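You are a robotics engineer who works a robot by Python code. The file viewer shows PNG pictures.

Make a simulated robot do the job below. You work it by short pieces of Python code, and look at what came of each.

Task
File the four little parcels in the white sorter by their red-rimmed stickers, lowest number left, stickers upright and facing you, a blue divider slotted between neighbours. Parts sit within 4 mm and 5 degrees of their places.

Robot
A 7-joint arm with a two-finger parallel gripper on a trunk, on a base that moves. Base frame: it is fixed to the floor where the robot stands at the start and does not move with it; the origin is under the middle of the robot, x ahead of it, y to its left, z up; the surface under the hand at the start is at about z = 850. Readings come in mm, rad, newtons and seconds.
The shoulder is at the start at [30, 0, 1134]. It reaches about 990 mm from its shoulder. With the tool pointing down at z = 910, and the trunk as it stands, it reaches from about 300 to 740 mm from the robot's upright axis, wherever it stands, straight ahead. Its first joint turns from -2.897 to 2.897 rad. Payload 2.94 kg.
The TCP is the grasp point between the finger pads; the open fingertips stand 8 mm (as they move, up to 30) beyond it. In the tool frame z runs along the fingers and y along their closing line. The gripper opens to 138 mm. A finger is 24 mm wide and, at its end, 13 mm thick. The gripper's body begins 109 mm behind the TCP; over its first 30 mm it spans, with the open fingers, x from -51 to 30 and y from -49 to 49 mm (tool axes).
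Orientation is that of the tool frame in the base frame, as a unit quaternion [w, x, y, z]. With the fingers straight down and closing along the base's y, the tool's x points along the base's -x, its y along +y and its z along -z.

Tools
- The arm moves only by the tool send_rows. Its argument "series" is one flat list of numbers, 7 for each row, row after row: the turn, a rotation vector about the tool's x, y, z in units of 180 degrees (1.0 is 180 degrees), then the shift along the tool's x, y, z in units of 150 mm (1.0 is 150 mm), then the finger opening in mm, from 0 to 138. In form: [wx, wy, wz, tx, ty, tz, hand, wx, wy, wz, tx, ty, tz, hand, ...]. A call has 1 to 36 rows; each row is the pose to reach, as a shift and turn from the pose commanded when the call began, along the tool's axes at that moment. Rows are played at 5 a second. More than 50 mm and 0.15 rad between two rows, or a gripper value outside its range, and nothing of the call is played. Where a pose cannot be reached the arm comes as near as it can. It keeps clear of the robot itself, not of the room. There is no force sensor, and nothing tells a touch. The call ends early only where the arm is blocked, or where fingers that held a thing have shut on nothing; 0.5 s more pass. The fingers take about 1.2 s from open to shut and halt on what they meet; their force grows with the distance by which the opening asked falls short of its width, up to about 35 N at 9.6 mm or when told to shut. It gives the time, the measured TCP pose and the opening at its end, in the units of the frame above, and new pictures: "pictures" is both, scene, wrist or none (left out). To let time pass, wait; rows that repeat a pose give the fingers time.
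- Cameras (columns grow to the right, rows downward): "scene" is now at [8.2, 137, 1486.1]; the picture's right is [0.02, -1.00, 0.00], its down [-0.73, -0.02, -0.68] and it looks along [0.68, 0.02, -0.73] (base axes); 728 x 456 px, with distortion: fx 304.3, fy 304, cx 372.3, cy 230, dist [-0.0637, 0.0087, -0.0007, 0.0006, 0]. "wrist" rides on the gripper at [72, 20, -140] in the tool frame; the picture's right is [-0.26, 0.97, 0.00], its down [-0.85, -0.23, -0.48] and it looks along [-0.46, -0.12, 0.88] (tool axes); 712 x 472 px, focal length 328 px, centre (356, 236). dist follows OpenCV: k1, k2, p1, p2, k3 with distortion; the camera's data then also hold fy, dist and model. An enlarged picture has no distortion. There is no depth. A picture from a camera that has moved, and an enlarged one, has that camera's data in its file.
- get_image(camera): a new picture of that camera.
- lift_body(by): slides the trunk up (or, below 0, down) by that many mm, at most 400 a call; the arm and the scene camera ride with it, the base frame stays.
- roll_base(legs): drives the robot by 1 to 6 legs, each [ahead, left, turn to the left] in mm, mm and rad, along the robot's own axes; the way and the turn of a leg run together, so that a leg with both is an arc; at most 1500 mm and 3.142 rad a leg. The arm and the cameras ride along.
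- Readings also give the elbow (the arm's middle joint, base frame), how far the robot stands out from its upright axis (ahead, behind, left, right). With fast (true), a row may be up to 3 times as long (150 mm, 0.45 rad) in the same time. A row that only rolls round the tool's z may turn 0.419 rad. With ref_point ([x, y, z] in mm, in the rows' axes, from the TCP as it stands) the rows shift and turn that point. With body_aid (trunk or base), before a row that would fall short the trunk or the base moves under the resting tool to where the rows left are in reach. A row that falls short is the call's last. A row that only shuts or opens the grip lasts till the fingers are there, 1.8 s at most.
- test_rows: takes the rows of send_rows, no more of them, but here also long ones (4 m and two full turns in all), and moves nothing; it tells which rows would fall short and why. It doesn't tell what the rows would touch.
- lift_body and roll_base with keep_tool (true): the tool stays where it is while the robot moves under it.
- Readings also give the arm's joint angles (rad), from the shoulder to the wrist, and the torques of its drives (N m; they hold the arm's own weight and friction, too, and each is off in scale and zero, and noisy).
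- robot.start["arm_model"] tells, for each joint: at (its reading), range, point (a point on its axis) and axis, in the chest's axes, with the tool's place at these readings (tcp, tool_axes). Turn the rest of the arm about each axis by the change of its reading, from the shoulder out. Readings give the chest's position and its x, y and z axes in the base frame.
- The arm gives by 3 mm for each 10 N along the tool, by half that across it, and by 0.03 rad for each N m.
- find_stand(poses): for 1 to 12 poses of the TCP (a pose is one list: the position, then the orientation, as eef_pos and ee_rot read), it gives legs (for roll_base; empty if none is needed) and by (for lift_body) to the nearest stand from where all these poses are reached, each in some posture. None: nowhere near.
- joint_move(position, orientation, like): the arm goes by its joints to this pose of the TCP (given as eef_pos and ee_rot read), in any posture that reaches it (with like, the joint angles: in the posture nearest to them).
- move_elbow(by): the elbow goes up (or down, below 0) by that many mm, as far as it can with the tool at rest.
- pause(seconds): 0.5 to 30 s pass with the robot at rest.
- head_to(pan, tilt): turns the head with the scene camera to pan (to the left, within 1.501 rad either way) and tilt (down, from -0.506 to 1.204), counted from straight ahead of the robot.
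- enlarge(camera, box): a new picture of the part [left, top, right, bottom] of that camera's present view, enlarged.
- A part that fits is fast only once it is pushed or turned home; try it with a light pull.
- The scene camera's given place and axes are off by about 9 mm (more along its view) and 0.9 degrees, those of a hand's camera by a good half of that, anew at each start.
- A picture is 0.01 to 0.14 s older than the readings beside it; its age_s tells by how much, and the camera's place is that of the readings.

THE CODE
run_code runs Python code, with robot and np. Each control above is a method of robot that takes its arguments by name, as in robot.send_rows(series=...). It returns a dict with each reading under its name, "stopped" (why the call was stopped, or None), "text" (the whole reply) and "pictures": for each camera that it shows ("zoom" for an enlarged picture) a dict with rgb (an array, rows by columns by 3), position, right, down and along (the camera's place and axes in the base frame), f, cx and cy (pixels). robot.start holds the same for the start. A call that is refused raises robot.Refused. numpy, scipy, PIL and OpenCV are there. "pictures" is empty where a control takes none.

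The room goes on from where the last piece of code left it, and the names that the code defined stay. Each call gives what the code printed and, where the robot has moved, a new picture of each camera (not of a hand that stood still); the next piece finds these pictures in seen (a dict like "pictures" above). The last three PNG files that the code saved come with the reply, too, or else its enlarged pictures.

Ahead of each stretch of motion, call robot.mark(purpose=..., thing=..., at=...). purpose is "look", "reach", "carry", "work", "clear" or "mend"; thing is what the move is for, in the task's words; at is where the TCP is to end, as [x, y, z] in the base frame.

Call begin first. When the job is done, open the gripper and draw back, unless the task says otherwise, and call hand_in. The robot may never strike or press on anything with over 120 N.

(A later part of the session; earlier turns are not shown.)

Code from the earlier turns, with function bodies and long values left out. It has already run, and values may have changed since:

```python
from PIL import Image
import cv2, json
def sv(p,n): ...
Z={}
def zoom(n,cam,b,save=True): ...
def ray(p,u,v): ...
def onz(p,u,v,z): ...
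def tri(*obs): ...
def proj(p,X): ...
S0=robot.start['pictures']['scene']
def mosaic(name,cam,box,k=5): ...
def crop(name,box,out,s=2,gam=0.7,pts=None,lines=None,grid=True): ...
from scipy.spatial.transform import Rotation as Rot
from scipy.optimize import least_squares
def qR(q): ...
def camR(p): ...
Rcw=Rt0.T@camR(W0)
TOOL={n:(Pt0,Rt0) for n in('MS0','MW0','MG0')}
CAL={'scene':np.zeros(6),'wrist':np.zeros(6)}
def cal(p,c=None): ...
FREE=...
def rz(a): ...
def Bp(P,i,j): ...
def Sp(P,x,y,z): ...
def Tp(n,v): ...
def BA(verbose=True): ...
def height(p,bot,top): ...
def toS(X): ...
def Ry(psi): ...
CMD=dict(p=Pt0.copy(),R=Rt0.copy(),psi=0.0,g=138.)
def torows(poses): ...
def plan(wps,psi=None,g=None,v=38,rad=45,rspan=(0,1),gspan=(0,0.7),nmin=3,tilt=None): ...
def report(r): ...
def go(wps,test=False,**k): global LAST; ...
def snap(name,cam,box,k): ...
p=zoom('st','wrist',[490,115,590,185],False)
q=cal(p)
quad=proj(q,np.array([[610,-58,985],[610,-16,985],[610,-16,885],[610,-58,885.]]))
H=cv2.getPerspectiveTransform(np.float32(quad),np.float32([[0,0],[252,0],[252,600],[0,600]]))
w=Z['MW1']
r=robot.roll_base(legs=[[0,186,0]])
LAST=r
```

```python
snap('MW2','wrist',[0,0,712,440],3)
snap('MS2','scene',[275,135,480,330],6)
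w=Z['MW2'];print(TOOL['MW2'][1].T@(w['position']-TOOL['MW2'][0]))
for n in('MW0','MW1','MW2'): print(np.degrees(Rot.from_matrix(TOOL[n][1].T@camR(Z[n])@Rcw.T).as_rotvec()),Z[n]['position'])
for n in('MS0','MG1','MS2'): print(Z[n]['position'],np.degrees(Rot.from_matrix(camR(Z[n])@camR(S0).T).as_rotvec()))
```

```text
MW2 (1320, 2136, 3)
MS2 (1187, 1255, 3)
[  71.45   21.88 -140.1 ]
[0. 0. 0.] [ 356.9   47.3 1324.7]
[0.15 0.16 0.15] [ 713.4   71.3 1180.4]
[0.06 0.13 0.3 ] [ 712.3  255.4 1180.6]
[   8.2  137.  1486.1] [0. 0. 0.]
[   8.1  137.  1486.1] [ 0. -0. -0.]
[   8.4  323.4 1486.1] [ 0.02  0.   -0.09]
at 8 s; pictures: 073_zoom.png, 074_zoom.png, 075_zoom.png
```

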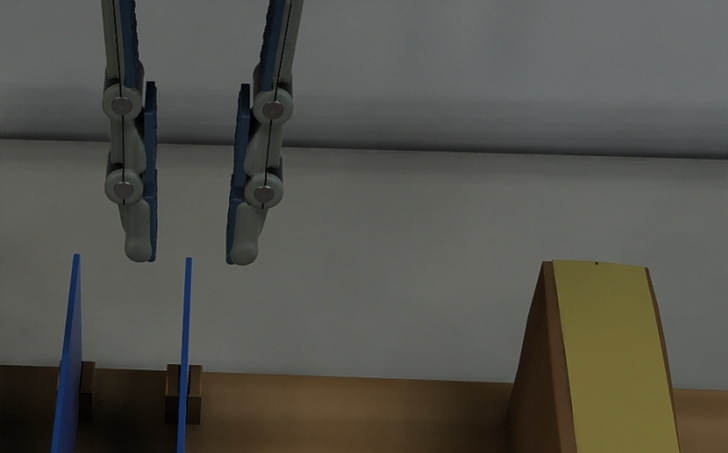

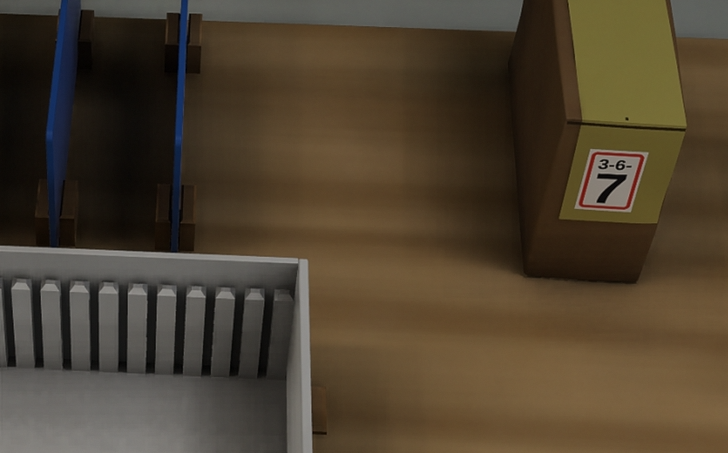

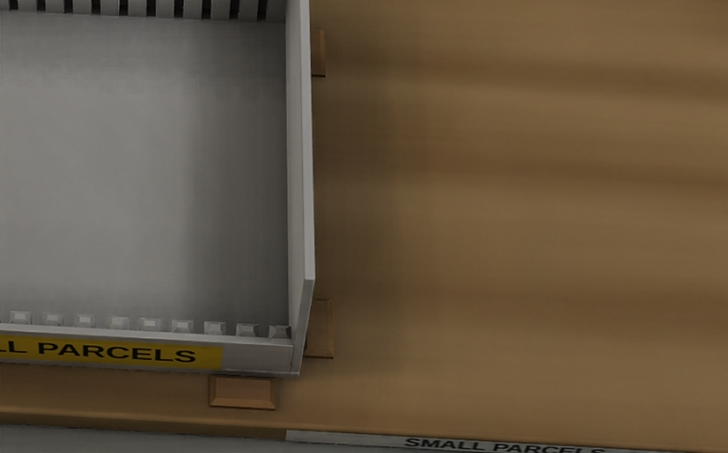

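View /workdir/runs/start0/MW2.jpg

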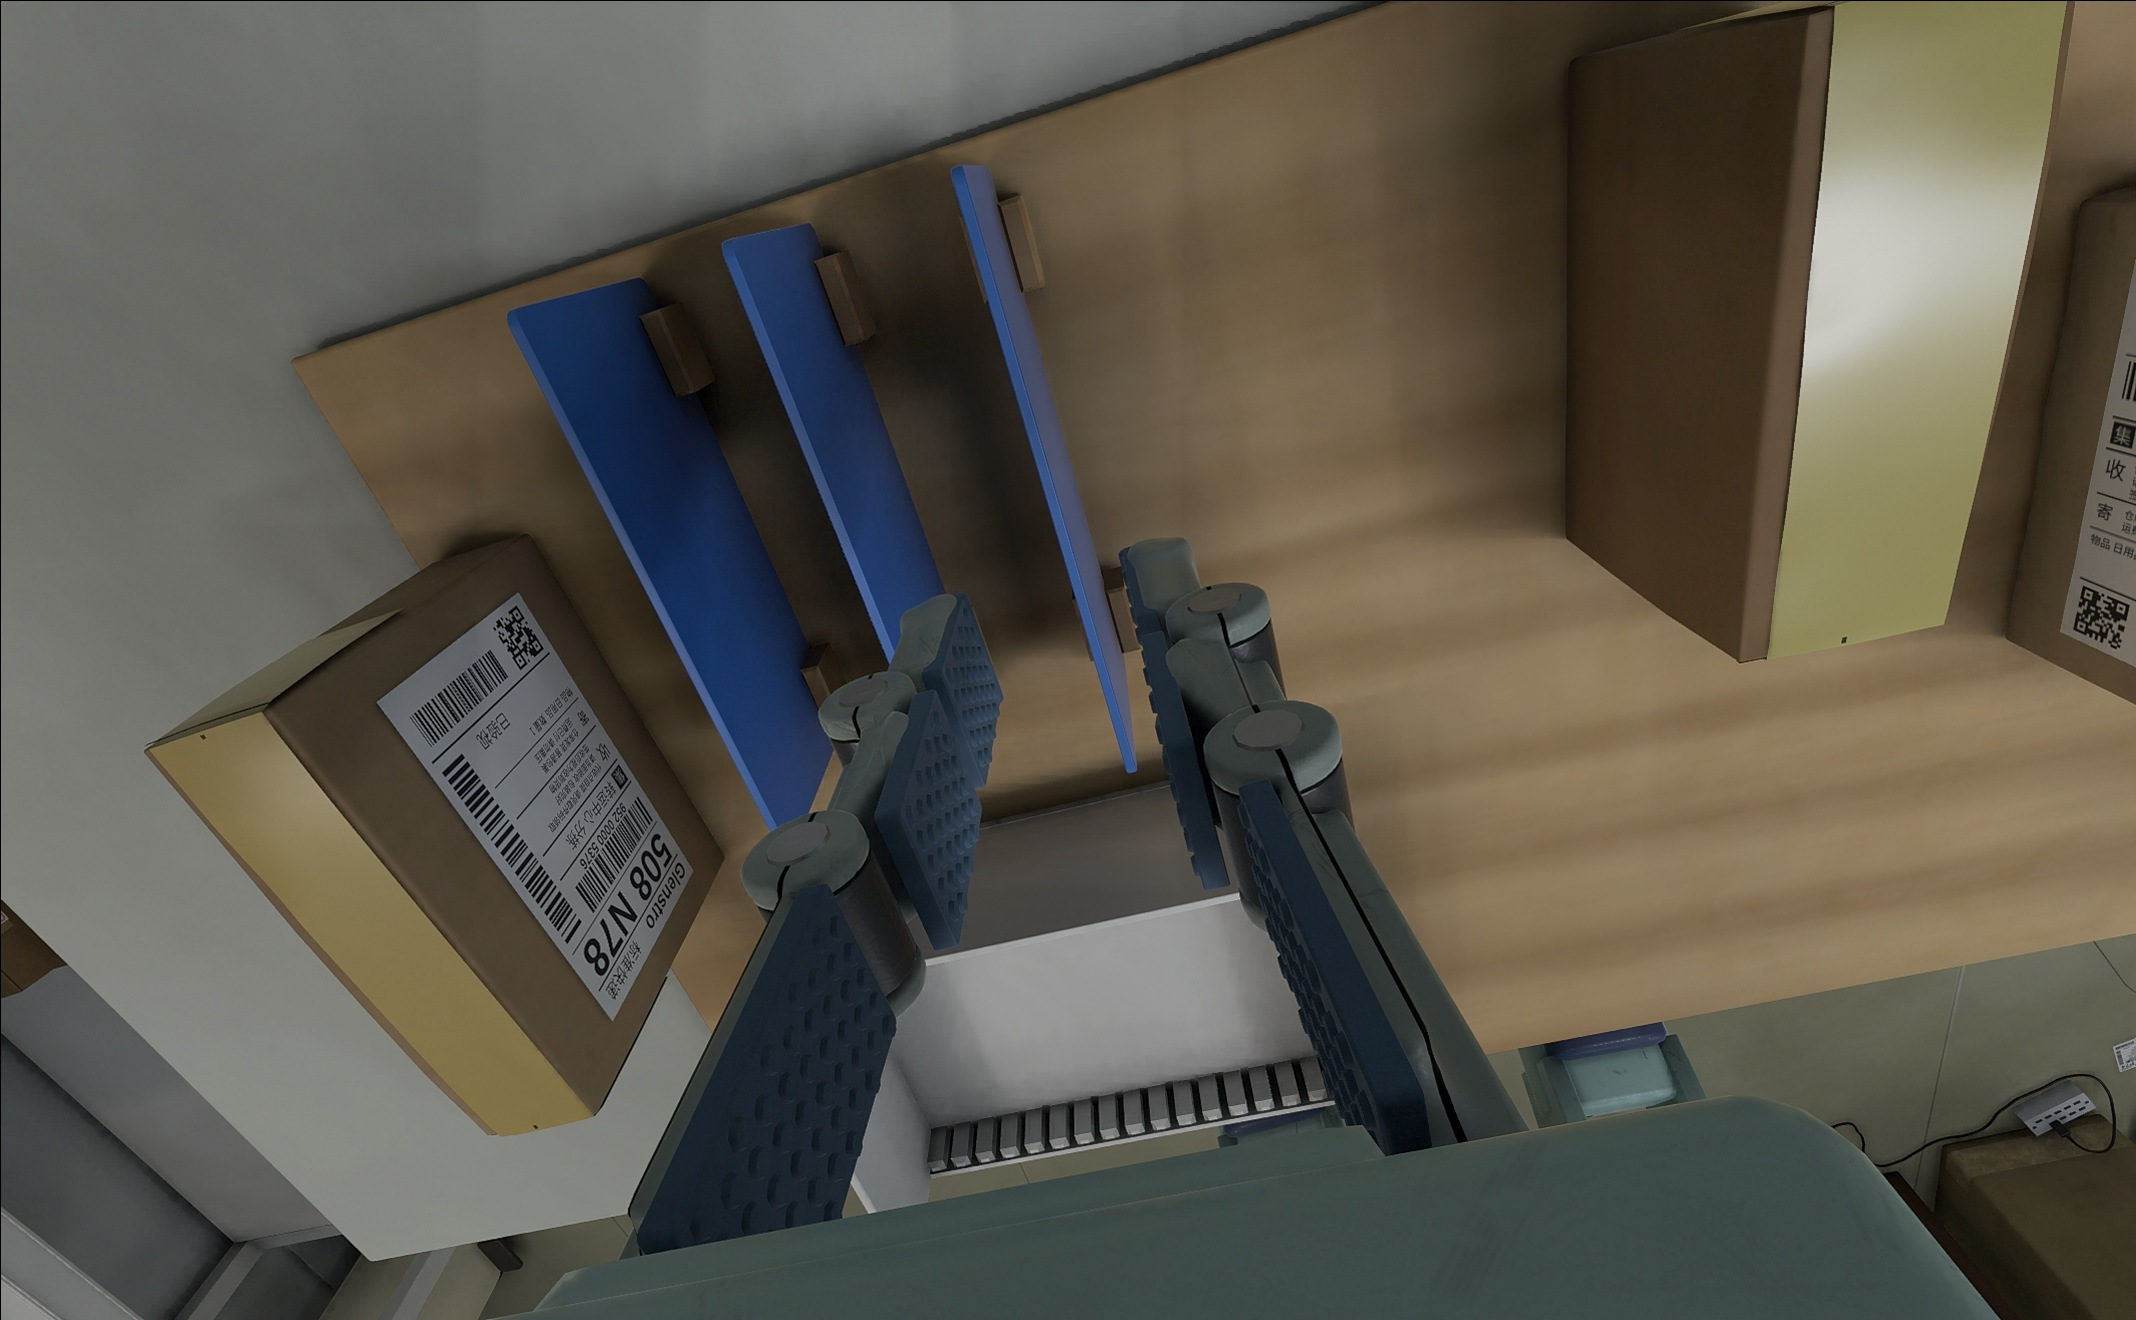

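View /workdir/runs/start0/MS2.jpg

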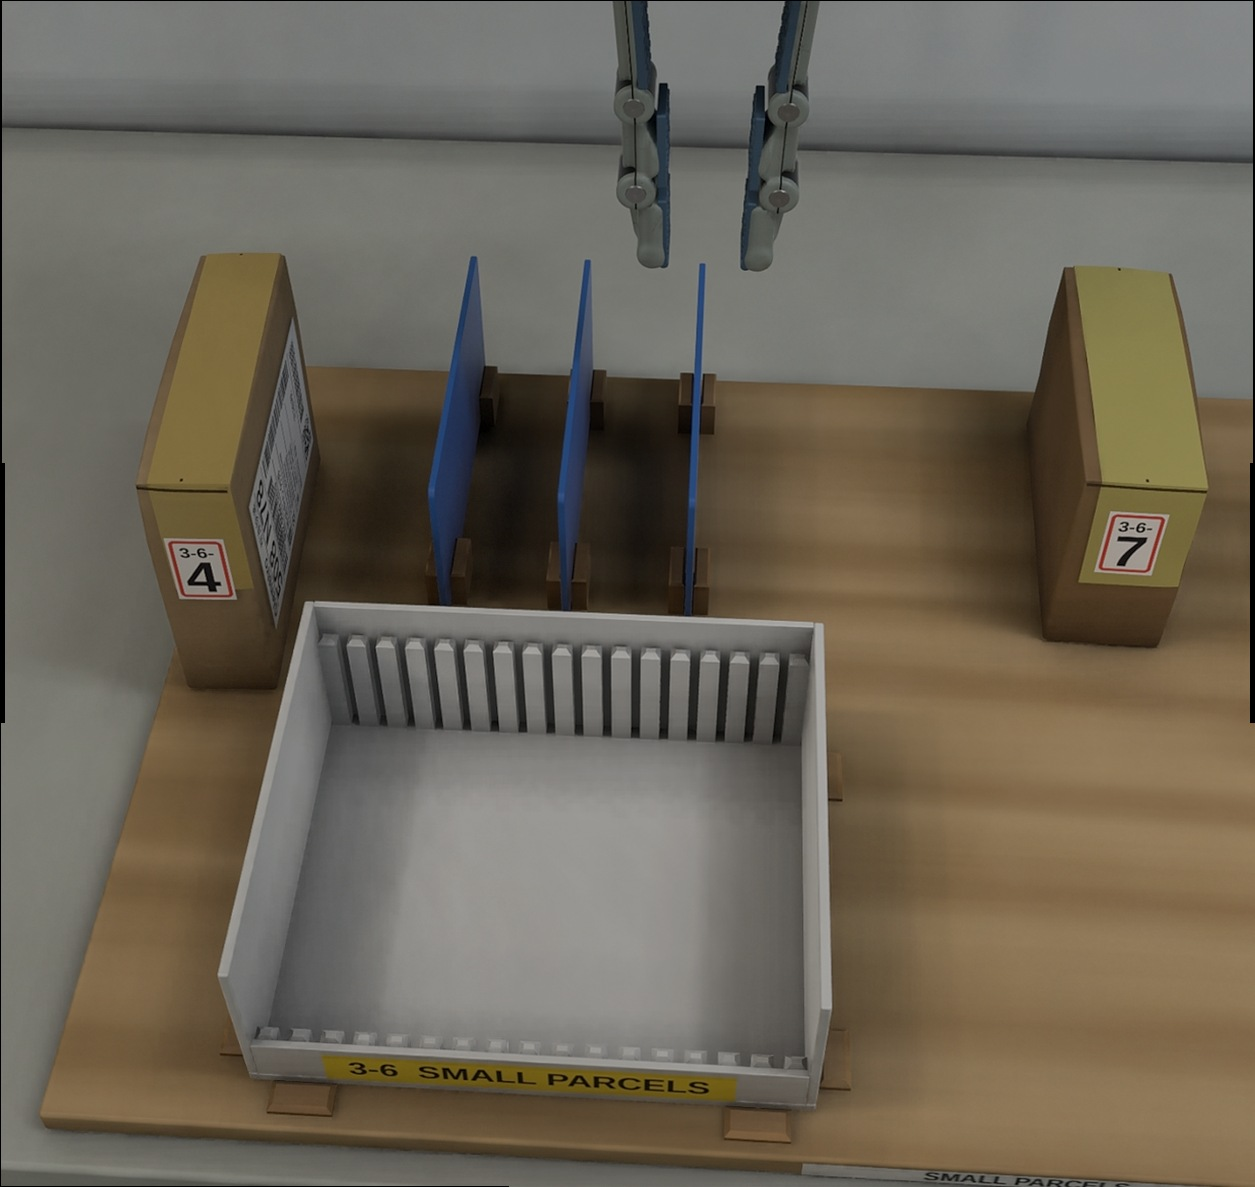

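```python
from scipy.ndimage import map_coordinates,gaussian_filter
PCN=np.array([72.,20,-140])
RCN=Rot.from_matrix([TOOL[n][1].T@camR(Z[n]) for n in('MW0','MW1','MW2')]).mean().as_matrix()
ST={}
def station(s,wname):
    p,R=TOOL[wname];R2=camR(Z[wname])@RCN.T;p2=Z[wname]['position']-R2@PCN
    ST[s]=((p+p2)/2,Rot.from_matrix([R,R2]).mean().as_matrix());print('station',s,p,p2)
for s in range(3): station(s,'MW%d'%s)
VIEW={'MS0':('s',0),'MG0':('s',0),'MG1':('s',0),'MS2':('s',1),'MW0':('w',0),'MW1':('w',1),'MW2':('w',2)}
V={};SIG={}
def var(k,val,sig=None,mean=None):
    V[k]=np.atleast_1d(np.array(val,float))
    if sig is not None: SIG[k]=(V[k].copy() if mean is None else np.array(mean,float),np.array(sig,float))
var('sc',CAL['scene'],[5,5,8,.011,.011,.011],np.zeros(6));var('wc',CAL['wrist'],[3,3,4.5,.007,.007,.007],np.zeros(6))
var('B0',np.zeros(6),[1,1,.2,.0005,.0005,.003]);var('B1',np.zeros(6),[.3,.3,.1,.0003,.0003,.0005])
TS=[.8,.8,.8,.002,.002,.002]
for s in range(3): var('T%d'%s,np.zeros(6),TS)
rv=lambda v:cv2.Rodrigues(np.array(v,float))[0]
def tool(P,s): t=P['T%d'%s];return ST[s][0]+t[:3],rv(t[3:])@ST[s][1]
def TP(P,s,v): p,R=tool(P,s);return p+np.array(v)@R.T
_cr={}
def view(P,n):
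    kind,s=VIEW[n];z=Z[n]
    if kind=='s':
        if n not in _cr:_cr[n]=camR(z)
        b=P['B%d'%s];R=rv(b[3:])@_cr[n];p=z['position']+b[:3];c=P['sc']
    else:
        p,R=tool(P,s);p=p+R@PCN;R=R@RCN;c=P['wc']
    p=p+R@c[:3];R=R@rv(c[3:])
    return dict(position=p,right=R[:,0],down=R[:,1],along=R[:,2],f=z['f'],cx=z['cx'],cy=z['cy'],rgb=z['rgb'])
OBS=[] # (label, fn, view, uv, sigma)
LIN=[] # (label, fn->(A,B), view, pts, sigma)
def addp(lab,fn,obs,s=1.2):
    for n,u,v in obs: OBS.append((lab,fn,n,np.array([u,v],float),s))
def addfree(k,obs,s=1.2):
    if k not in V: var(k,tri(*[(view(V,n),u,v) for n,u,v in obs])[0])
    addp(k,lambda P,k=k:P[k],obs,s)
EX={'7dn':[('MW1',1142,833),('MS2',1147.5,481),('MW2',1844,640)],'21dn':[('MW1',2105,920)],
'7df':[('MW0',1213,1213),('MW1',1017,328),('MG1',347.5,454.5),('MS2',1119,269)],
'4dn':[('MS0',208,277.5),('MS2',181,480),('MW2',535,1127),('MW1',58,1252)],'4df':[('MS0',305,91),('MS2',241,255),('MW2',203,737)],
'7sTL':[('MS2',1109,511)],'7sTR':[('MS2',1170,514)],'7sBL':[('MS2',1093,572)],'7sBR':[('MS2',1151,575)],
'4sTL':[('MS0',205,326),('MS2',163,537)],'4sTR':[('MS0',254,328),('MS2',223,539)],'4sBL':[('MS0',230,376),('MS2',178,599)],'4sBR':[('MS0',278,377),('MS2',236,600)],
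'4lft':[('MW2',377,702),('MS0',354,143),('MS2',294,318)],'4lfb':[('MW2',519,593),('MS0',393,243)],'4lnt':[('MW2',612,1020),('MS0',279,301),('MW1',149,1149),('MS2',249,505)],'4lnb':[('MW2',693,870),('MS2',275,629)],
'7tnl':[('MW1',1059,850),('MS2',1086,483),('MW2',1739,662)],'7tfl':[('MW1',910,348),('MS2',1064,267)],'7tnr':[('MS2',1207,489),('MW2',1945,624)],'7tfr':[('MS2',1173,274),('MW1',1127,292)],
'xtfl':[('MW1',1634,527)],'xtfr':[('MW1',1759,494)],'xtnl':[('MW1',1650,1002)],'xtnr':[('MW1',1745,985)],
'21tfl':[('MW1',2091,512)],'21tnl':[('MW1',2012,936)],
'4tnl':[('MS0',174,282),('MS2',137,485),('MW2',488,1134)],'4tnr':[('MS0',248,285),('MS2',229,489),('MW2',594,1115)],
'4tfl':[('MS0',275,91),('MS2',202,255),('MW2',145,749)],'4tfr':[('MS0',341,91),('MS2',284,254),('MW2',270,708)]}
for k in list(FREE)+[k for k in EX if k not in FREE]:
    if k[0]=='d': continue
    addfree(k,FREE.get(k,[])+EX.get(k,[]),2.5 if k[-3]=='t' else 1.0)
var('zb',856);var('board',[294,715,-169,553,-0.06]);var('S',[421,348,-0.0585]);var('Sd',[172,210,76])
def BP(P,i,j): b=P['board'];return rz(b[4])@np.array([b[i],b[2+j],P['zb'][0]])
def SP(P,v,k='S'): return np.array([P[k][0],P[k][1],P['zb'][0]])+np.array(v,float)@rz(P[k][2]).T
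def SC(P,i,j,k): return SP(P,P['Sd']*[i/2,j/2,k])
addp('Bfr',lambda P:BP(P,1,0),[('MS0',1540,226),('MW0',518,1224)],2)
addp('Bnr',lambda P:BP(P,0,0),[('MS0',1732,906),('MW0',66,211),('MW1',1919,985)],2)
addp('Bnl',lambda P:BP(P,0,1),[('MS0',68,805),('MS2',41,1114)],2)
addp('Bfl',lambda P:BP(P,1,1),[('MW0',2194,929),('MW2',292,360)],2)
addp('Sfr',lambda P:SC(P,1,-1,1),[('MS0',750,398),('MW0',1594,566),('MS2',824,623)],1.5)
addp('Sfl',lambda P:SC(P,1,1,1),[('MS0',325,379),('MW1',310,1117),('MS2',305,601)],1.5)
addp('Snr',lambda P:SC(P,-1,-1,1),[('MS0',685,717),('MS2',831,1008)],1.5)
addp('Snl',lambda P:SC(P,-1,1,1),[('MS0',184,688),('MS2',218,975)],1.5)
var('rib',[12,80.5,58,24]) # pitch, |x| of top centre, z back, z front
def RB(P,i): r=P['rib'];return SP(P,[r[1],(8-i)*r[0],r[2]])
def RF(P,i): r=P['rib'];return SP(P,[-r[1],(8-i)*r[0],r[3]])
for i,(u,v) in {15:(116,385),12:(365,333),8:(703,261),4:(1051,188),1:(1316,129)}.items(): addp('rb%d'%i,lambda P,i=i:RB(P,i),[('MW0',1580+u/2,330+v/2)])
for i,(u,v) in {1:(190,130),8:(688,153),15:(1199,176)}.items(): addp('rb%d'%i,lambda P,i=i:RB(P,i),[('MS0',310+u/3,365+v/3)])
for i,(u,v) in {1:(228,144),4:(471,158),7:(714,171),10:(958,186),14:(1283,204)}.items(): addp('rf%d'%i,lambda P,i=i:RF(P,i),[('MS0',200+u/3,690+v/3)])
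for i,(u,v) in {1:(962,1160),5:(1059,1141),10:(1186,1117),15:(1316,1094)}.items(): addp('rf%d'%i,lambda P,i=i:RF(P,i),[('MW2',u,v)],1.5)
for i,(u,v) in {3:(364,1037),8:(529,1047),12:(662,1054)}.items(): addp('rf%d'%i,lambda P,i=i:RF(P,i),[('MS2',u,v)],1.5)
var('px',13);var('pin0',[84,-67,83,-27]);var('pin1',[30,-45,29,-5]);var('tip',[12,8],[0.5,1])
def PIN(s,k,sx,sy,lo): return lambda P:TP(P,s,[sx*P['px'][0],sy*P[k][2*lo],P[k][2*lo+1]])
addp('pin',PIN(0,'pin0',1,1,0),[('MG0',107,520),('MW0',1970,940)],2);addp('pin',PIN(0,'pin0',1,-1,0),[('MG0',692,516)],2)
addp('pin',PIN(0,'pin0',1,1,1),[('MG0',107,638),('MW0',1647,742)],2);addp('pin',PIN(0,'pin0',1,-1,1),[('MG0',648,635),('MW0',101,1131)],2)
for (sy,lo),uv in {(1,0):(1267,728),(1,1):(1212,598),(-1,0):(798,842),(-1,1):(862,691)}.items(): addp('pin1',PIN(1,'pin1',1,sy,lo),[('MW1',*uv)],1.5)
for (sy,lo),uv in {(-1,0):(267,291),(1,0):(421.5,295.5),(-1,1):(269,377.5),(1,1):(412,382)}.items(): addp('pin1',PIN(1,'pin1',-1,sy,lo),[('MG1',*uv)],1)
for (sy,lo),uv in {(-1,0):(633,107),(1,0):(789,112),(-1,1):(635,194),(1,1):(779,199)}.items(): addp('pin2',PIN(2,'pin1',-1,sy,lo),[('MS2',*uv)],1)
for (sx,sy),o in {(1,1):[('MG0',146,729),('MW0',1372,678)],(-1,1):[('MW0',1390,853)],(1,-1):[('MG0',573,727),('MW0',332,953)],(-1,-1):[('MG0',556,683),('MW0',409,1095)]}.items():
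    addp('tip',lambda P,sx=sx,sy=sy:TP(P,0,[sx*P['tip'][0],sy*69.2,P['tip'][1]]),o,4)
def solve(keys=None,views=None,show=2.5,pr=None):
    keys=list(V) if keys is None else keys
    ob=[o for o in OBS if views is None or o[2] in views];li=[o for o in LIN if views is None or o[2] in views]
    names={o[2] for o in ob+li};idx=np.cumsum([0]+[len(V[k]) for k in keys])
    def un(x): P=dict(V);P.update({k:x[a:b] for k,a,b in zip(keys,idx,idx[1:])});return P
    def res(x,sh=None):
        P=un(x);C={n:view(P,n) for n in names}
        r=[(P[k]-SIG[k][0])/SIG[k][1] for k in keys if k in SIG]
        for lab,fn,n,uv,s in ob:
            e=proj(C[n],fn(P))-uv;r.append(e/s)
            if sh and np.abs(e).max()>sh: print('  ',lab,n,e)
        for lab,fn,n,pts,s in li:
            a,b=proj(C[n],fn(P));d=(b-a)/np.linalg.norm(b-a);e=(pts-a)@[-d[1],d[0]];r.append(e/s)
            if sh and np.abs(e).max()>sh: print('  L',lab,n,e)
        return np.concatenate(r)
    s=least_squares(res,np.concatenate([V[k] for k in keys]),loss='soft_l1',f_scale=2,x_scale='jac',max_nfev=40)
    V.update(un(s.x));res(s.x,show)
    sd=np.sqrt(np.diag(np.linalg.pinv(s.jac.T@s.jac)))
    for k,a,b in zip(keys,idx,idx[1:]):
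        if pr is None or k in pr: print(k,np.array2string(V[k],precision=4),'+-',np.array2string(sd[a:b],precision=3))
solve()
```

```text
station 0 [ 430.7   29.5 1183.1] [ 429.15   27.24 1184.84]
station 1 [ 642.6   97.2 1040.2] [ 642.63   96.05 1040.53]
station 2 [ 642.2  281.8 1040.6] [ 641.69  280.12 1040.65]
   7tnr MS0 [-3.39 -0.04]
sc [ 6.1593 -7.0092  8.7003 -0.0052  0.0028  0.0192] +- [1.296 1.457 1.785 0.002 0.002 0.002]
wc [ 1.8097 -0.2741 -7.0893 -0.0043 -0.0028  0.011 ] +- [0.269 0.576 1.012 0.002 0.001 0.001]
B0 [ 0.0445 -0.5721  0.0204 -0.0001 -0.     -0.0002] +- [0.556 0.672 0.191 0.    0.    0.001]
B1 [ 0.0189  0.0312 -0.0044  0.0001  0.     -0.    ] +- [0.291 0.293 0.099 0.    0.    0.   ]
T0 [-0.2811  0.4247 -0.4141 -0.0004  0.0006  0.0006] +- [0.696 0.621 0.581 0.002 0.002 0.001]
T1 [-0.3595 -0.7501  0.4601  0.0001 -0.0001 -0.0006] +- [0.576 0.546 0.537 0.001 0.002 0.001]
T2 [ 0.4854  0.4123 -0.0852  0.      0.0015  0.0014] +- [0.608 0.624 0.536 0.001 0.002 0.001]
7dn [553.0511 102.644  960.085 ] +- [0.552 0.55  1.287]
21dn [ 422.6967 -162.9202  956.38  ] +- [0.809 0.962 1.382]
21df [ 562.5664 -166.1518  956.7142] +- [1.44  1.382 2.205]
7sTL [552.2539 114.7502 943.0077] +- [0.841 0.58  1.56 ]
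7sTR [549.4517  90.6163 944.258 ] +- [0.84  0.592 1.563]
7sBL [551.1511 115.106  907.0181] +- [0.858 0.596 1.643]
7sBR [548.7719  90.8104 907.5369] +- [0.862 0.602 1.64 ]
21sTL [ 420.1102 -150.7759  942.7213] +- [0.899 1.127 1.789]
21sTR [ 418.582  -173.8084  942.8143] +- [0.916 1.183 1.773]
21sBL [ 419.4617 -150.8498  905.9171] +- [0.915 1.118 1.864]
21sBR [ 418.2283 -174.9915  905.8769] +- [0.945 1.213 1.891]
21tnl [ 422.6927 -138.6288  954.4132] +- [0.926 1.066 1.55 ]
21tnr [ 419.8696 -187.0484  955.8787] +- [1.279 1.888 2.803]
21tfl [ 564.3503 -142.3215  954.6412] +- [0.87  1.059 1.542]
xtnl [461.9719 -20.2067 979.827 ] +- [0.825 0.814 1.464]
xtnr [460.8144 -45.89   980.4835] +- [0.838 0.851 1.464]
xtfl [610.0948 -25.5967 979.907 ] +- [0.783 0.803 1.5  ]
xtfr [608.8488 -51.5008 979.9369] +- [0.791 0.857 1.493]
7tnl [554.0564 127.0484 958.4381] +- [0.687 0.636 1.389]
7tnr [548.8221  78.1259 959.1752] +- [0.747 0.715 1.426]
7tfl [694.3864 112.4578 959.0523] +- [0.761 0.71  1.555]
7tfr [689.4051  63.9636 958.848 ] +- [0.759 0.713 1.564]
7df [690.6305  88.5063 960.6749] +- [0.626 0.592 1.34 ]
4dn [528.4331 488.9858 986.9809] +- [0.813 1.017 1.32 ]
4df [671.2078 485.3757 986.2248] +- [0.832 1.05  1.344]
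4sTL [526.797  501.4041 956.0486] +- [1.985 1.399 2.307]
4sTR [525.2552 476.9382 956.2999] +- [1.959 1.302 2.29 ]
4sBL [525.3148 501.5081 920.7617] +- [2.032 1.426 2.48 ]
4sBR [524.9375 477.3203 920.4194] +- [2.012 1.329 2.467]
4lft [659.2135 464.0674 960.6317] +- [0.811 1.011 1.378]
4lfb [659.2024 463.352  886.56  ] +- [0.847 1.089 1.58 ]
4lnt [539.3767 467.6182 960.9702] +- [0.791 0.98  1.344]
4lnb [539.1945 467.6389 885.0426] +- [0.851 1.028 1.495]
4tnl [528.2511 506.6449 984.6781] +- [1.062 1.237 1.495]
4tnr [525.5769 470.4382 985.1718] +- [1.042 1.169 1.488]
4tfl [672.7445 502.6682 984.8252] +- [0.981 1.321 1.537]
4tfr [672.2218 466.2222 985.2658] +- [0.94  1.231 1.544]
zb [857.9887] +- [1.579]
board [ 293.9779  713.5711 -169.8427  550.0672   -0.0607] +- [0.95  0.965 1.508 1.709 0.002]
S [420.6131 346.2264  -0.0605] +- [0.735 0.787 0.002]
Sd [171.4557 209.0184  75.1267] +- [0.609 0.666 0.856]
rib [12.0178 80.2004 60.6491 25.4712] +- [0.037 0.295 0.835 0.87 ]
px [12.9779] +- [0.409]
pin0 [ 84.1299 -67.4145  83.0967 -27.3168] +- [0.374 1.155 0.377 1.201]
pin1 [ 29.8427 -45.7161  28.8274  -5.3782] +- [0.158 1.19  0.168 1.244]
tip [12.0412  8.2972] +- [0.247 0.987]
at 8 s; pictures: none, as the robot has not moved
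```

```python
_ch={}
def chan(n,kind):
    if (n,kind) not in _ch:
        im=np.asarray(Z[n]['rgb'],np.float32)
        c={'blue':lambda:im[...,2]-im[...,0],'gray':lambda:im.mean(2),'warm':lambda:im[...,0]-im[...,2]}[kind]()
        _ch[n,kind]=gaussian_filter(c,0.8)
    return _ch[n,kind]
def findedge(n,fn,ts,kind,w=6,sign=0,inside=None,thr=2.0):
    C=view(V,n);A,B=fn(V);im=chan(n,kind);out=[]
    a,b=proj(C,np.array([A,B]));d=(b-a)/np.linalg.norm(b-a);nr=np.array([-d[1],d[0]])
    if inside is not None and (proj(C,inside)-a)@nr<0: nr=-nr   # nr points to the inside
    o=np.arange(-w,w+.01,.25)
    for t in ts:
        q=proj(C,A+(B-A)*t)
        if not(w+5<q[0]<im.shape[1]-w-5 and w+5<q[1]<im.shape[0]-w-5): continue
        G=q+o[:,None,None]*nr+np.arange(-4,5)[None,:,None]*d
        pr=map_coordinates(im,[G[...,1],G[...,0]],order=1).mean(1)
        g=np.gradient(gaussian_filter(pr,2.5),.25);g=np.abs(g) if sign==0 else g*sign
        i=g.argmax()
        if g[i]>thr and 1<i<len(o)-2: out.append(q+o[i]*nr)
    return np.array(out)
def adde(lab,n,fn,ts,kind,s=1.2,**k):
    LIN[:]=[l for l in LIN if not(l[0]==lab and l[2]==n)]
    pts=findedge(n,fn,ts,kind,**k)
    if len(pts): LIN.append((lab,fn,n,pts,s))
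    return pts
var('Dd',[163,3,85],[5,.5,5])
var('D1',[645,390,858,0,0,-.06],[9,9,9,.1,.002,.1]);var('D2',[642,335.5,858,0,0,-.06],[9,9,9,.1,.002,.1]);var('D3',[638.5,281,858,0,0,-.06],[9,9,9,.1,.002,.1])
def DP(P,k,v): d=P[k];return d[:3]+(np.array(v,float)*P['Dd']*[.5,.5,1])@(rz(d[5])@rv([d[3],d[4],0])).T
SIDES={'top':((-1,1),(1,1)),'bot':((-1,0),(1,0)),'far':((1,0),(1,1)),'near':((-1,0),(-1,1))}
def dedge(n,k,side,ts,w=7,face=None,**kw):
    (x0,z0),(x1,z1)=SIDES[side];C=view(V,n)
    mk=lambda f:(lambda P:DP(P,k,[[x0,f,z0],[x1,f,z1]]))
    if face is None:
        c=proj(C,DP(V,k,[0,0,.5]));ds=[]
        for f in(-1,1):
            a,b=proj(C,mk(f)(V));d=(b-a)/np.linalg.norm(b-a);ds.append(abs((c-a)@[-d[1],d[0]]))
        face=(-1,1)[int(np.argmax(ds))]
    return adde(k+side+str(face),n,mk(face),ts,'blue',w=w,sign=1,inside=DP(V,k,[0,0,.5]),**kw)
def boxlines(f):
    L=[]
    for a in(-1,1):
        for b in(0,1): L+=[f([[-1,a,b],[1,a,b]]),f([[a,-1,b],[a,1,b]])]
        for b in(-1,1): L.append(f([[a,b,0],[a,b,1]]))
    return L
def overlay(n,box,out,L=(),s=1,pts3=None,edges=True,gam=0.7):
    C=view(V,n)
    pts=[q for l in LIN if l[2]==n for q in l[3]] if edges else []
    if pts3 is not None: pts+=list(proj(C,np.array(pts3)))
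    crop(n,box,out,s=s,gam=gam,pts=pts,lines=[tuple(proj(C,l)) for l in L])
ls=np.linspace
def divedges(w):
    dedge('MW1','D3','top',ls(.1,.9,5),w);dedge('MW1','D3','far',ls(.15,.75,4),w);dedge('MW1','D3','near',ls(.2,.85,4),w);dedge('MW1','D3','bot',ls(.3,.7,4),w)
    LIN[:]=[l for l in LIN if not(l[0].startswith('D3top') and l[2]=='MW1')];dedge('MW1','D3','top',ls(.05,.18,3),w)
    dedge('MW1','D2','near',ls(.3,.85,4),w)
    for k in('D1','D2','D3'):
        dedge('MW2',k,'top',ls(.35,.92,5),w);dedge('MS0',k,'top',ls(.1,.9,5),w);dedge('MS2',k,'top',ls(.1,.9,5),w,face=1)
        dedge('MS0',k,'far',ls(.4,.9,3),w);dedge('MS0',k,'near',ls(.4,.9,3),w);dedge('MS2',k,'near',ls(.3,.9,4),w,face=1)
        dedge('MW2',k,'bot',ls(.3,.7,3),w)
    for k in('D1','D2'): dedge('MW2',k,'far',ls(.2,.8,4),w);dedge('MW0',k,'near',ls(.2,.7,4),w)
    dedge('MW0','D3','near',ls(.2,.7,4),w);dedge('MW0','D1','top',ls(.08,.4,4),w)
divedges(12);solve(['Dd','D1','D2','D3'],show=None,pr=[])
divedges(5);solve(pr=['Dd','D1','D2','D3','zb','S','Sd','rib','wc','T2'])
DL=[l for k in('D1','D2','D3') for l in boxlines(lambda v:DP(V,k,v))]
overlay('MW2',[450,120,1250,880],'c1.png',DL,s=1.5);overlay('MW1',[0,350,750,1020],'c2.png',DL,s=1.5)
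print(tool(V,2))
```

```text
7tnr MS0 [-3.49 -0.04]
wc [ 1.7169 -0.3115 -7.0265 -0.0044 -0.0025  0.011 ] +- [0.262 0.566 1.    0.001 0.001 0.001]
T2 [ 0.4389  0.4218 -0.1404 -0.0001  0.0014  0.0017] +- [0.6   0.618 0.527 0.001 0.002 0.001]
zb [858.191] +- [1.517]
S [420.6188 346.0705  -0.0606] +- [0.726 0.773 0.002]
Sd [171.3561 208.8899  75.0001] +- [0.598 0.652 0.841]
rib [12.0133 80.1063 60.697  25.2982] +- [0.037 0.266 0.81  0.855]
Dd [163.0752   2.8635  81.3273] +- [0.533 0.273 0.67 ]
D1 [648.9666 392.5362 858.9231  -0.0015  -0.0002  -0.0612] +- [0.72  0.872 1.5   0.005 0.002 0.003]
D2 [645.514  337.3963 859.1834  -0.0017   0.0001  -0.0614] +- [0.67  0.768 1.598 0.005 0.002 0.003]
D3 [642.2357 282.3289 859.6974  -0.0013  -0.      -0.0616] +- [0.645 0.681 1.428 0.004 0.002 0.002]
(array([ 642.38,  281.38, 1040.48]), array([[ 1.  , -0.06, -0.  ],
       [-0.06, -1.  ,  0.  ],
       [-0.  , -0.  , -1.  ]]))
at 8 s; pictures: c1.png, c2.png
```

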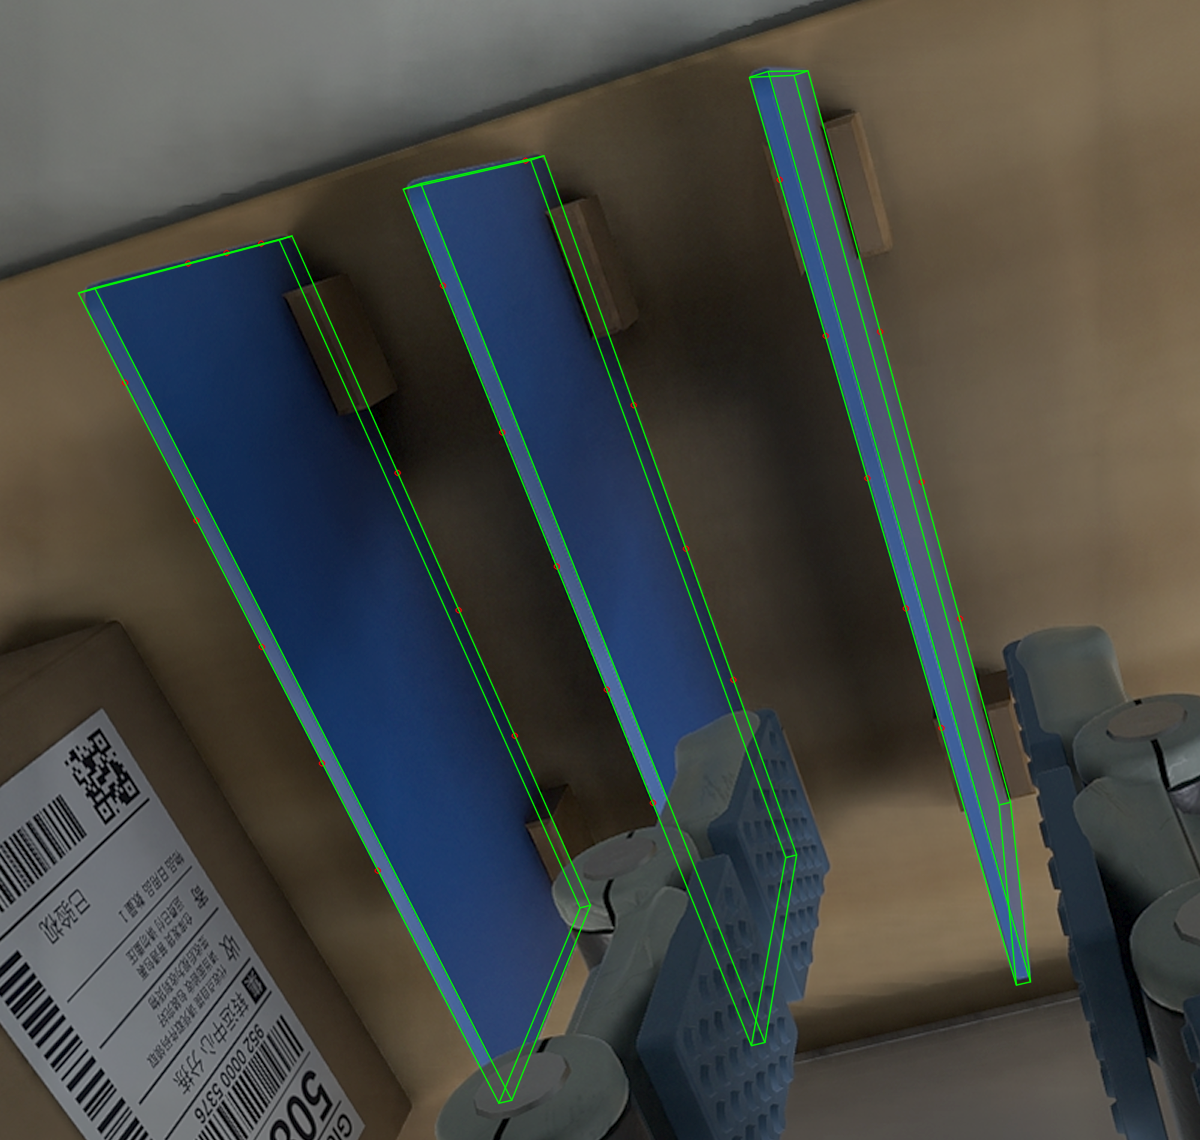

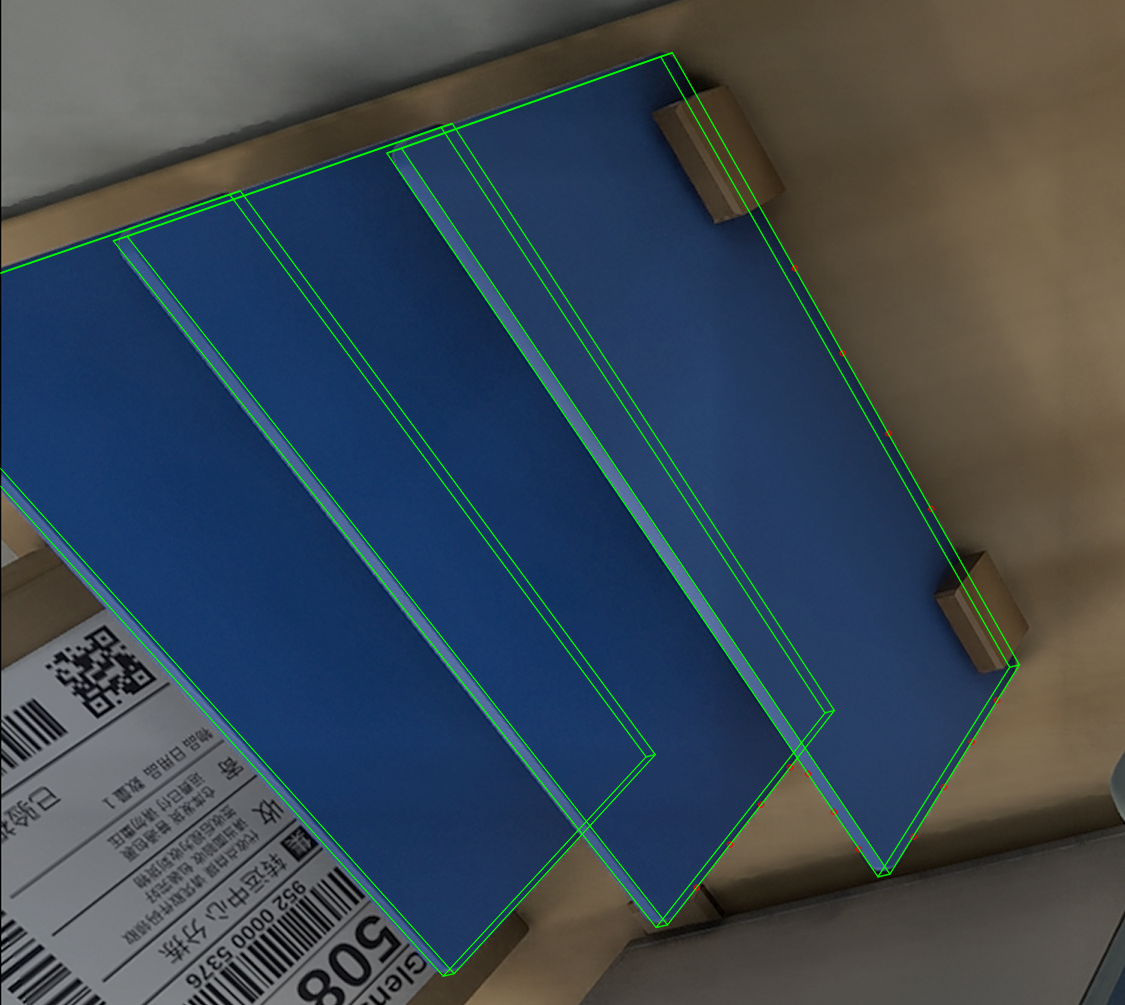

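```python
for k in('D1','D2'): dedge('MW2',k,'far',ls(.2,.8,4),6,thr=0.8)
dedge('MW1','D3','far',ls(.15,.75,4),6,thr=0.8)
CMD.update(p=tool(V,2)[0].copy(),psi=CMD['psi']-0.0015,R=rz(-0.0015)@CMD['R'])
def grip(g):
    global LAST
    r=robot.send_rows(series=[0,0,0,0,0,0,float(g)]);LAST=r;CMD['g']=g;report(r);return r
robot.mark(purpose='reach',thing='blue divider',at=[642.5,282.3,941])
go([[642.5,282.3,941]],psi=np.pi-0.061,g=18,v=30,gspan=(0,1))
grip(0)
```

```text
6 rows
t 9.1 stop None pos [642.5, 284.1, 940.3] err [ 0.   1.8 -0.7] rot err deg [0.01 0.34 0.29] open 17.7
  q [0.171, 0.946, 0.621, 1.189, -0.534, 1.171, -2.632] tau [0.37, -22.21, 5.25, -6.54, 0.0, -0.11, -0.09] chest [0.6, 187.0, 1134.3]
t 9.9 stop None pos [643.2, 284.8, 940.4] err [ 0.7  2.5 -0.6] rot err deg [-0.   -0.11  0.17] open 2.9
  q [0.173, 0.941, 0.62, 1.197, -0.538, 1.162, -2.627] tau [-1.84, -21.59, 6.11, -6.43, 0.47, -0.31, -0.15] chest [0.5, 186.8, 1134.3]
at 10 s; pictures: scene, wrist
```

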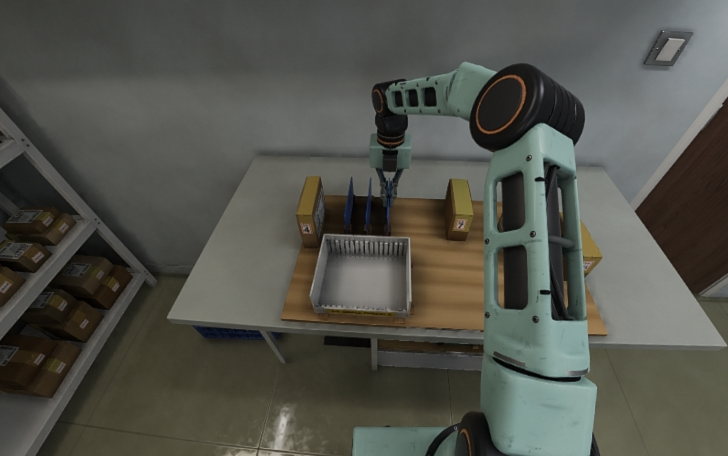

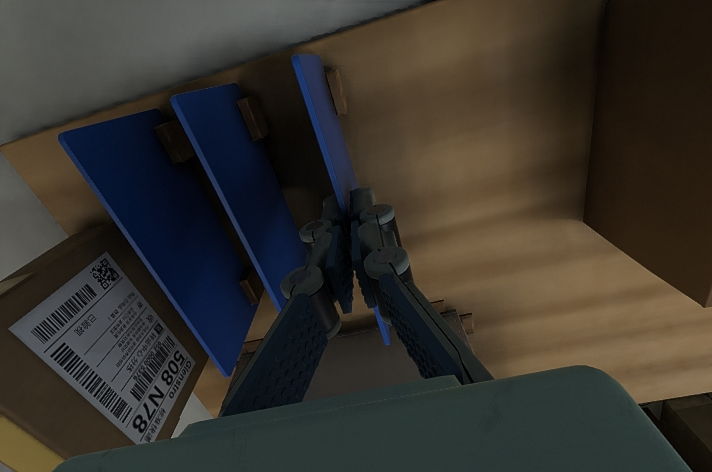

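```python
snap('MW3','wrist',[0,30,480,440],3);snap('MS3','scene',[330,150,452,240],6)
def newst(s,w,sc=None):
    station(s,w);var('T%d'%s,np.zeros(6),[1.3,1.5,.8,.002,.002,.003]);VIEW[w]=('w',s)
    if sc:
        dz=Z[sc]['position'][2]-Z['MS2']['position'][2]
        for k in('position','right','down','along'): Z[sc][k]=Z['MS2'][k].copy()
        if abs(dz)>1: Z[sc]['position'][2]+=dz;print('trunk moved',dz)
        VIEW[sc]=('s',1)
newst(3,'MW3','MS3')
DL=[l for k in('D1','D2','D3') for l in boxlines(lambda v:DP(V,k,v))]
overlay('MW3',[0,0,1440,1230],'c1.png',DL,pts3=[V[k] for k in('4lft','4lfb','4lnt','4lnb')])
overlay('MS3',[150,0,600,540],'c2.png',DL,s=2)
```

```text
MW3 (1231, 1440, 3)
MS3 (544, 741, 3)
station 3 [643.2 284.8 940.4] [643.41 283.14 941.58]
at 10 s; pictures: c1.png, c2.png
```

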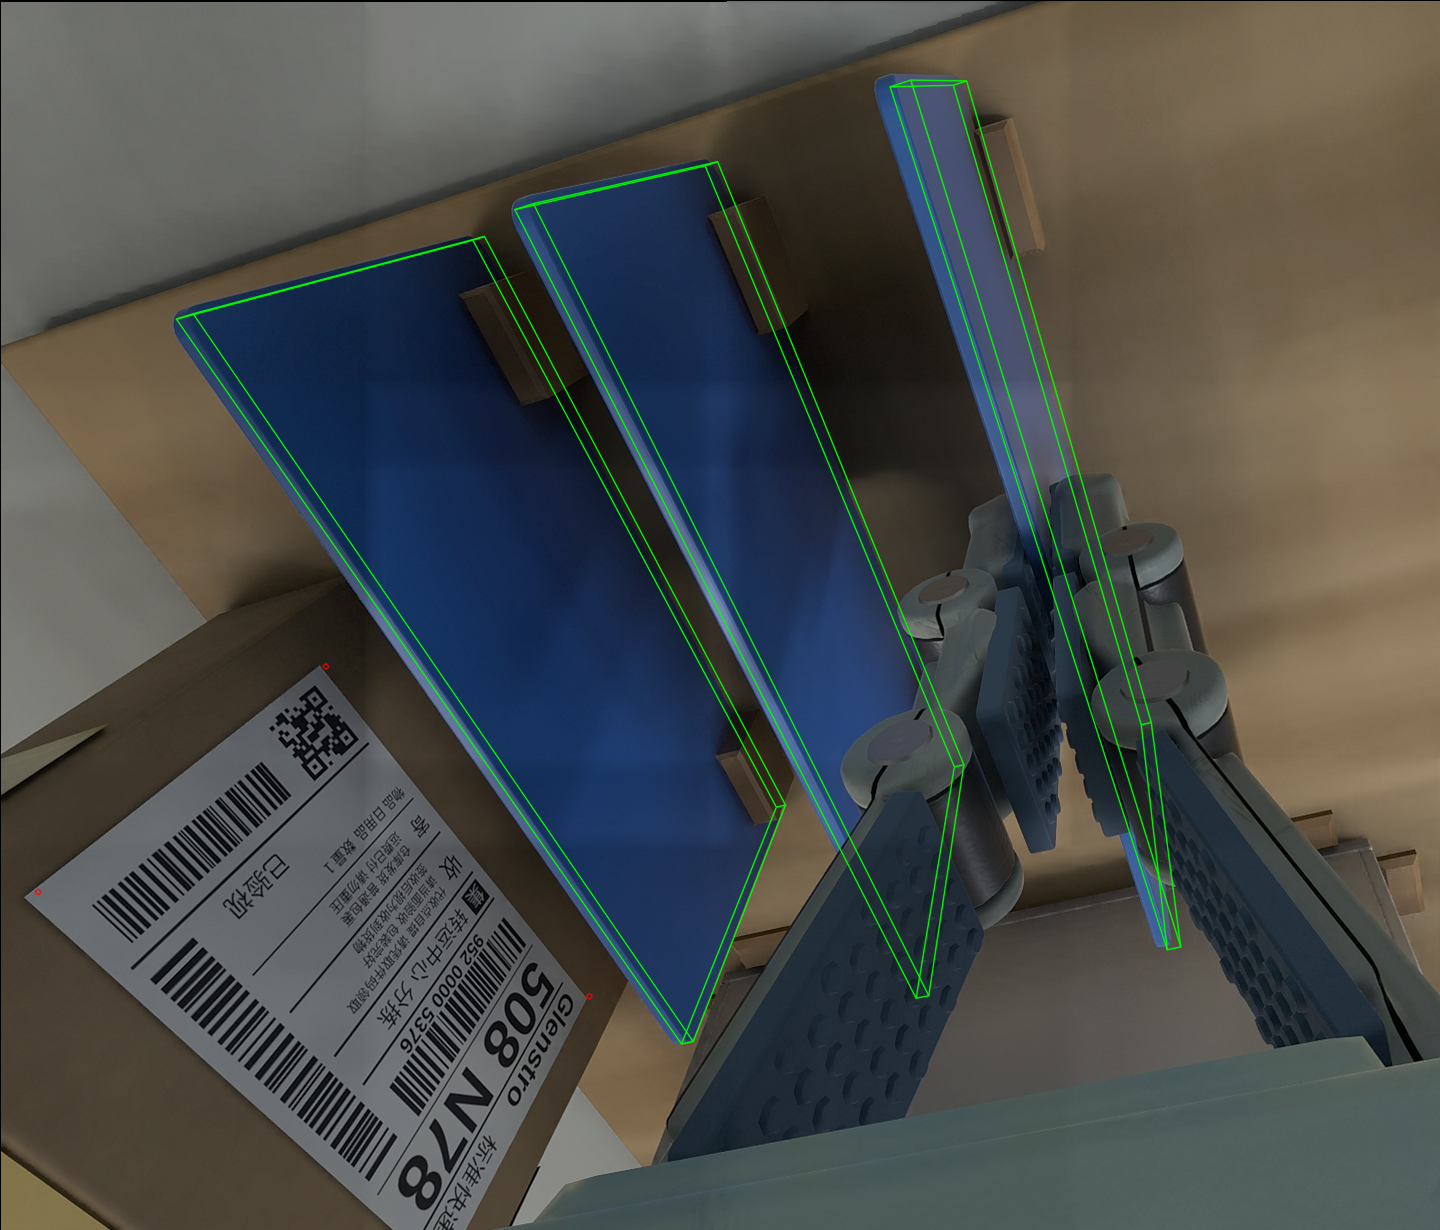

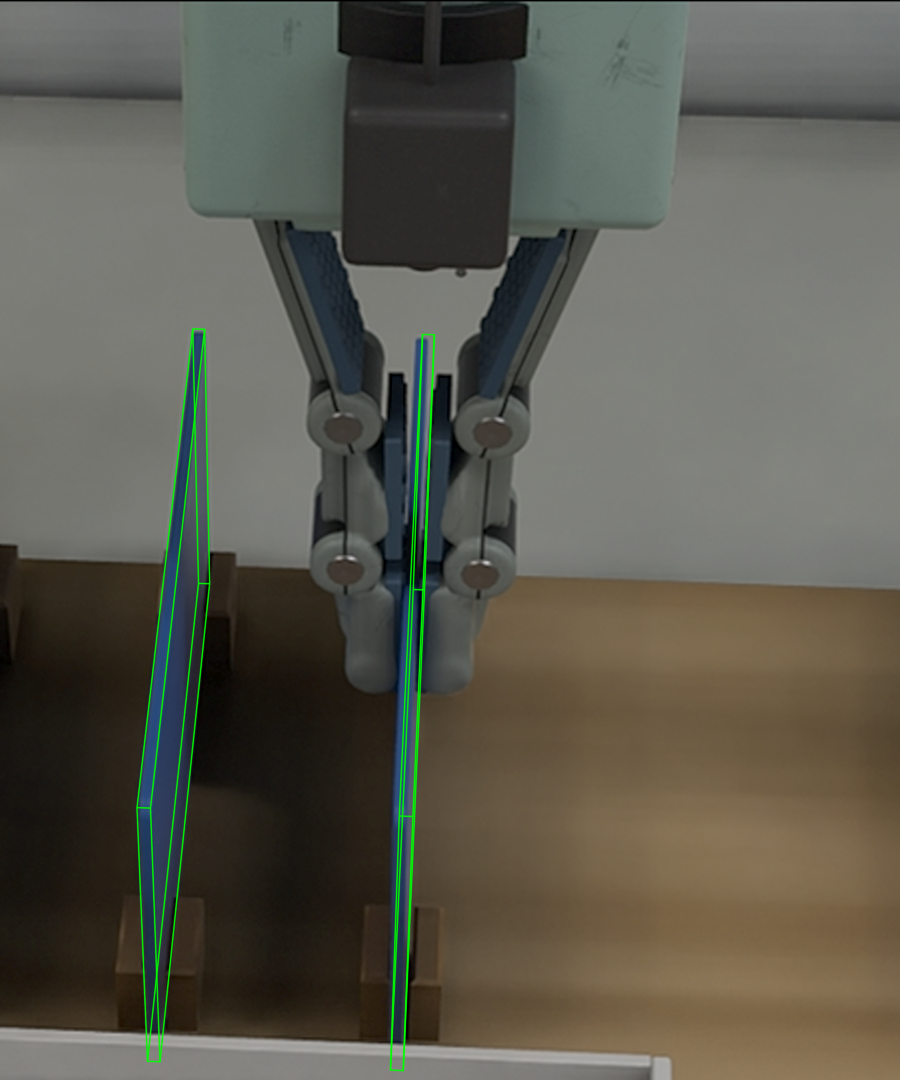

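```python
addfree('4lft',[('MW3',25,897)]);addfree('4lfb',[('MW3',320,665)]);addfree('4lnb',[('MW3',585,997)])
var('pin3',[17,-47,16,-7])
PINW={(1,0):(1153,680),(1,1):(1127,541),(-1,0):(900,743),(-1,1):(943,589)}
for (sy,lo),uv in PINW.items(): addp('pin3',PIN(3,'pin3',1,sy,lo),[('MW3',*uv)],1.5)
for (sy,lo),uv in {(-1,0):(343,427),(1,0):(492,432),(-1,1):(345,570),(1,1):(480,575)}.items(): addp('pin3s',PIN(3,'pin3',-1,sy,lo),[('MS3',150+uv[0]/2,uv[1]/2)],1)
def e3(w):
    for k in('D1','D2'):
        dedge('MW3',k,'top',ls(.35,.92,5),w,thr=1);dedge('MW3',k,'far',ls(.2,.85,4),w,thr=.8);dedge('MW3',k,'bot',ls(.4,.75,3),w,thr=1)
e3(14);solve(['T3','Dd','D1','D2'],show=None,pr=[]);e3(6)
solve(pr=['Dd','D1','D2','D3','zb','S','Sd','rib','wc','T3','pin3','tip'],show=3)
print(tool(V,3)[0],CMD['p'])
S=V['S'];tgt=SP(V,[-1.0,102-12*12,0]);tgt[2]=1021;print(tgt)
robot.mark(purpose='carry',thing='blue divider',at=[tgt[0],tgt[1],944])
p=CMD['p']
go([[p[0],p[1],1045],[tgt[0],tgt[1],1045],tgt],rad=[45,24])
```

```text
7tnr MS0 [-3.51 -0.04]
wc [ 1.701  -0.3172 -6.9467 -0.0045 -0.0026  0.0112] +- [0.236 0.553 0.991 0.001 0.001 0.001]
zb [858.7946] +- [1.447]
S [420.8964 346.002   -0.0609] +- [0.678 0.712 0.002]
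Sd [171.2112 208.6941  74.8598] +- [0.58  0.625 0.829]
rib [12.0049 79.9629 60.6605 25.0519] +- [0.035 0.247 0.803 0.826]
tip [12.0336  8.3522] +- [0.247 0.977]
Dd [163.7742   2.7823  81.4781] +- [0.422 0.269 0.609]
D1 [649.2713 392.329  859.4482  -0.0019   0.0001  -0.0607] +- [0.645 0.787 1.394 0.005 0.002 0.002]
D2 [645.9311 337.3461 859.2528  -0.0021   0.0002  -0.0607] +- [0.599 0.688 1.447 0.004 0.002 0.002]
D3 [642.7022 282.2739 860.0081  -0.0015  -0.0001  -0.0615] +- [0.574 0.628 1.358 0.004 0.002 0.002]
T3 [-0.3782 -0.5501 -0.9079  0.0006  0.0003  0.0001] +- [0.57  0.585 0.575 0.002 0.002 0.002]
pin3 [ 15.7447 -48.7427  14.8691  -8.4383] +- [0.135 1.163 0.158 1.226]
[642.93 283.42 940.08] [642.5 282.3 941. ]
[ 417.34  304.14 1021.  ]
12 rows
t 12.7 stop None pos [414.1, 306.8, 1020.2] err [-3.24  2.66 -0.8 ] rot err deg [-0.    0.    0.29] open 2.9
  q [0.422, 0.279, 0.822, 2.033, -0.251, 0.93, -2.557] tau [0.3, -11.27, 3.2, -7.13, 0.18, 0.03, -0.19] chest [0.7, 187.0, 1134.3]
at 13 s; pictures: scene, wrist
```

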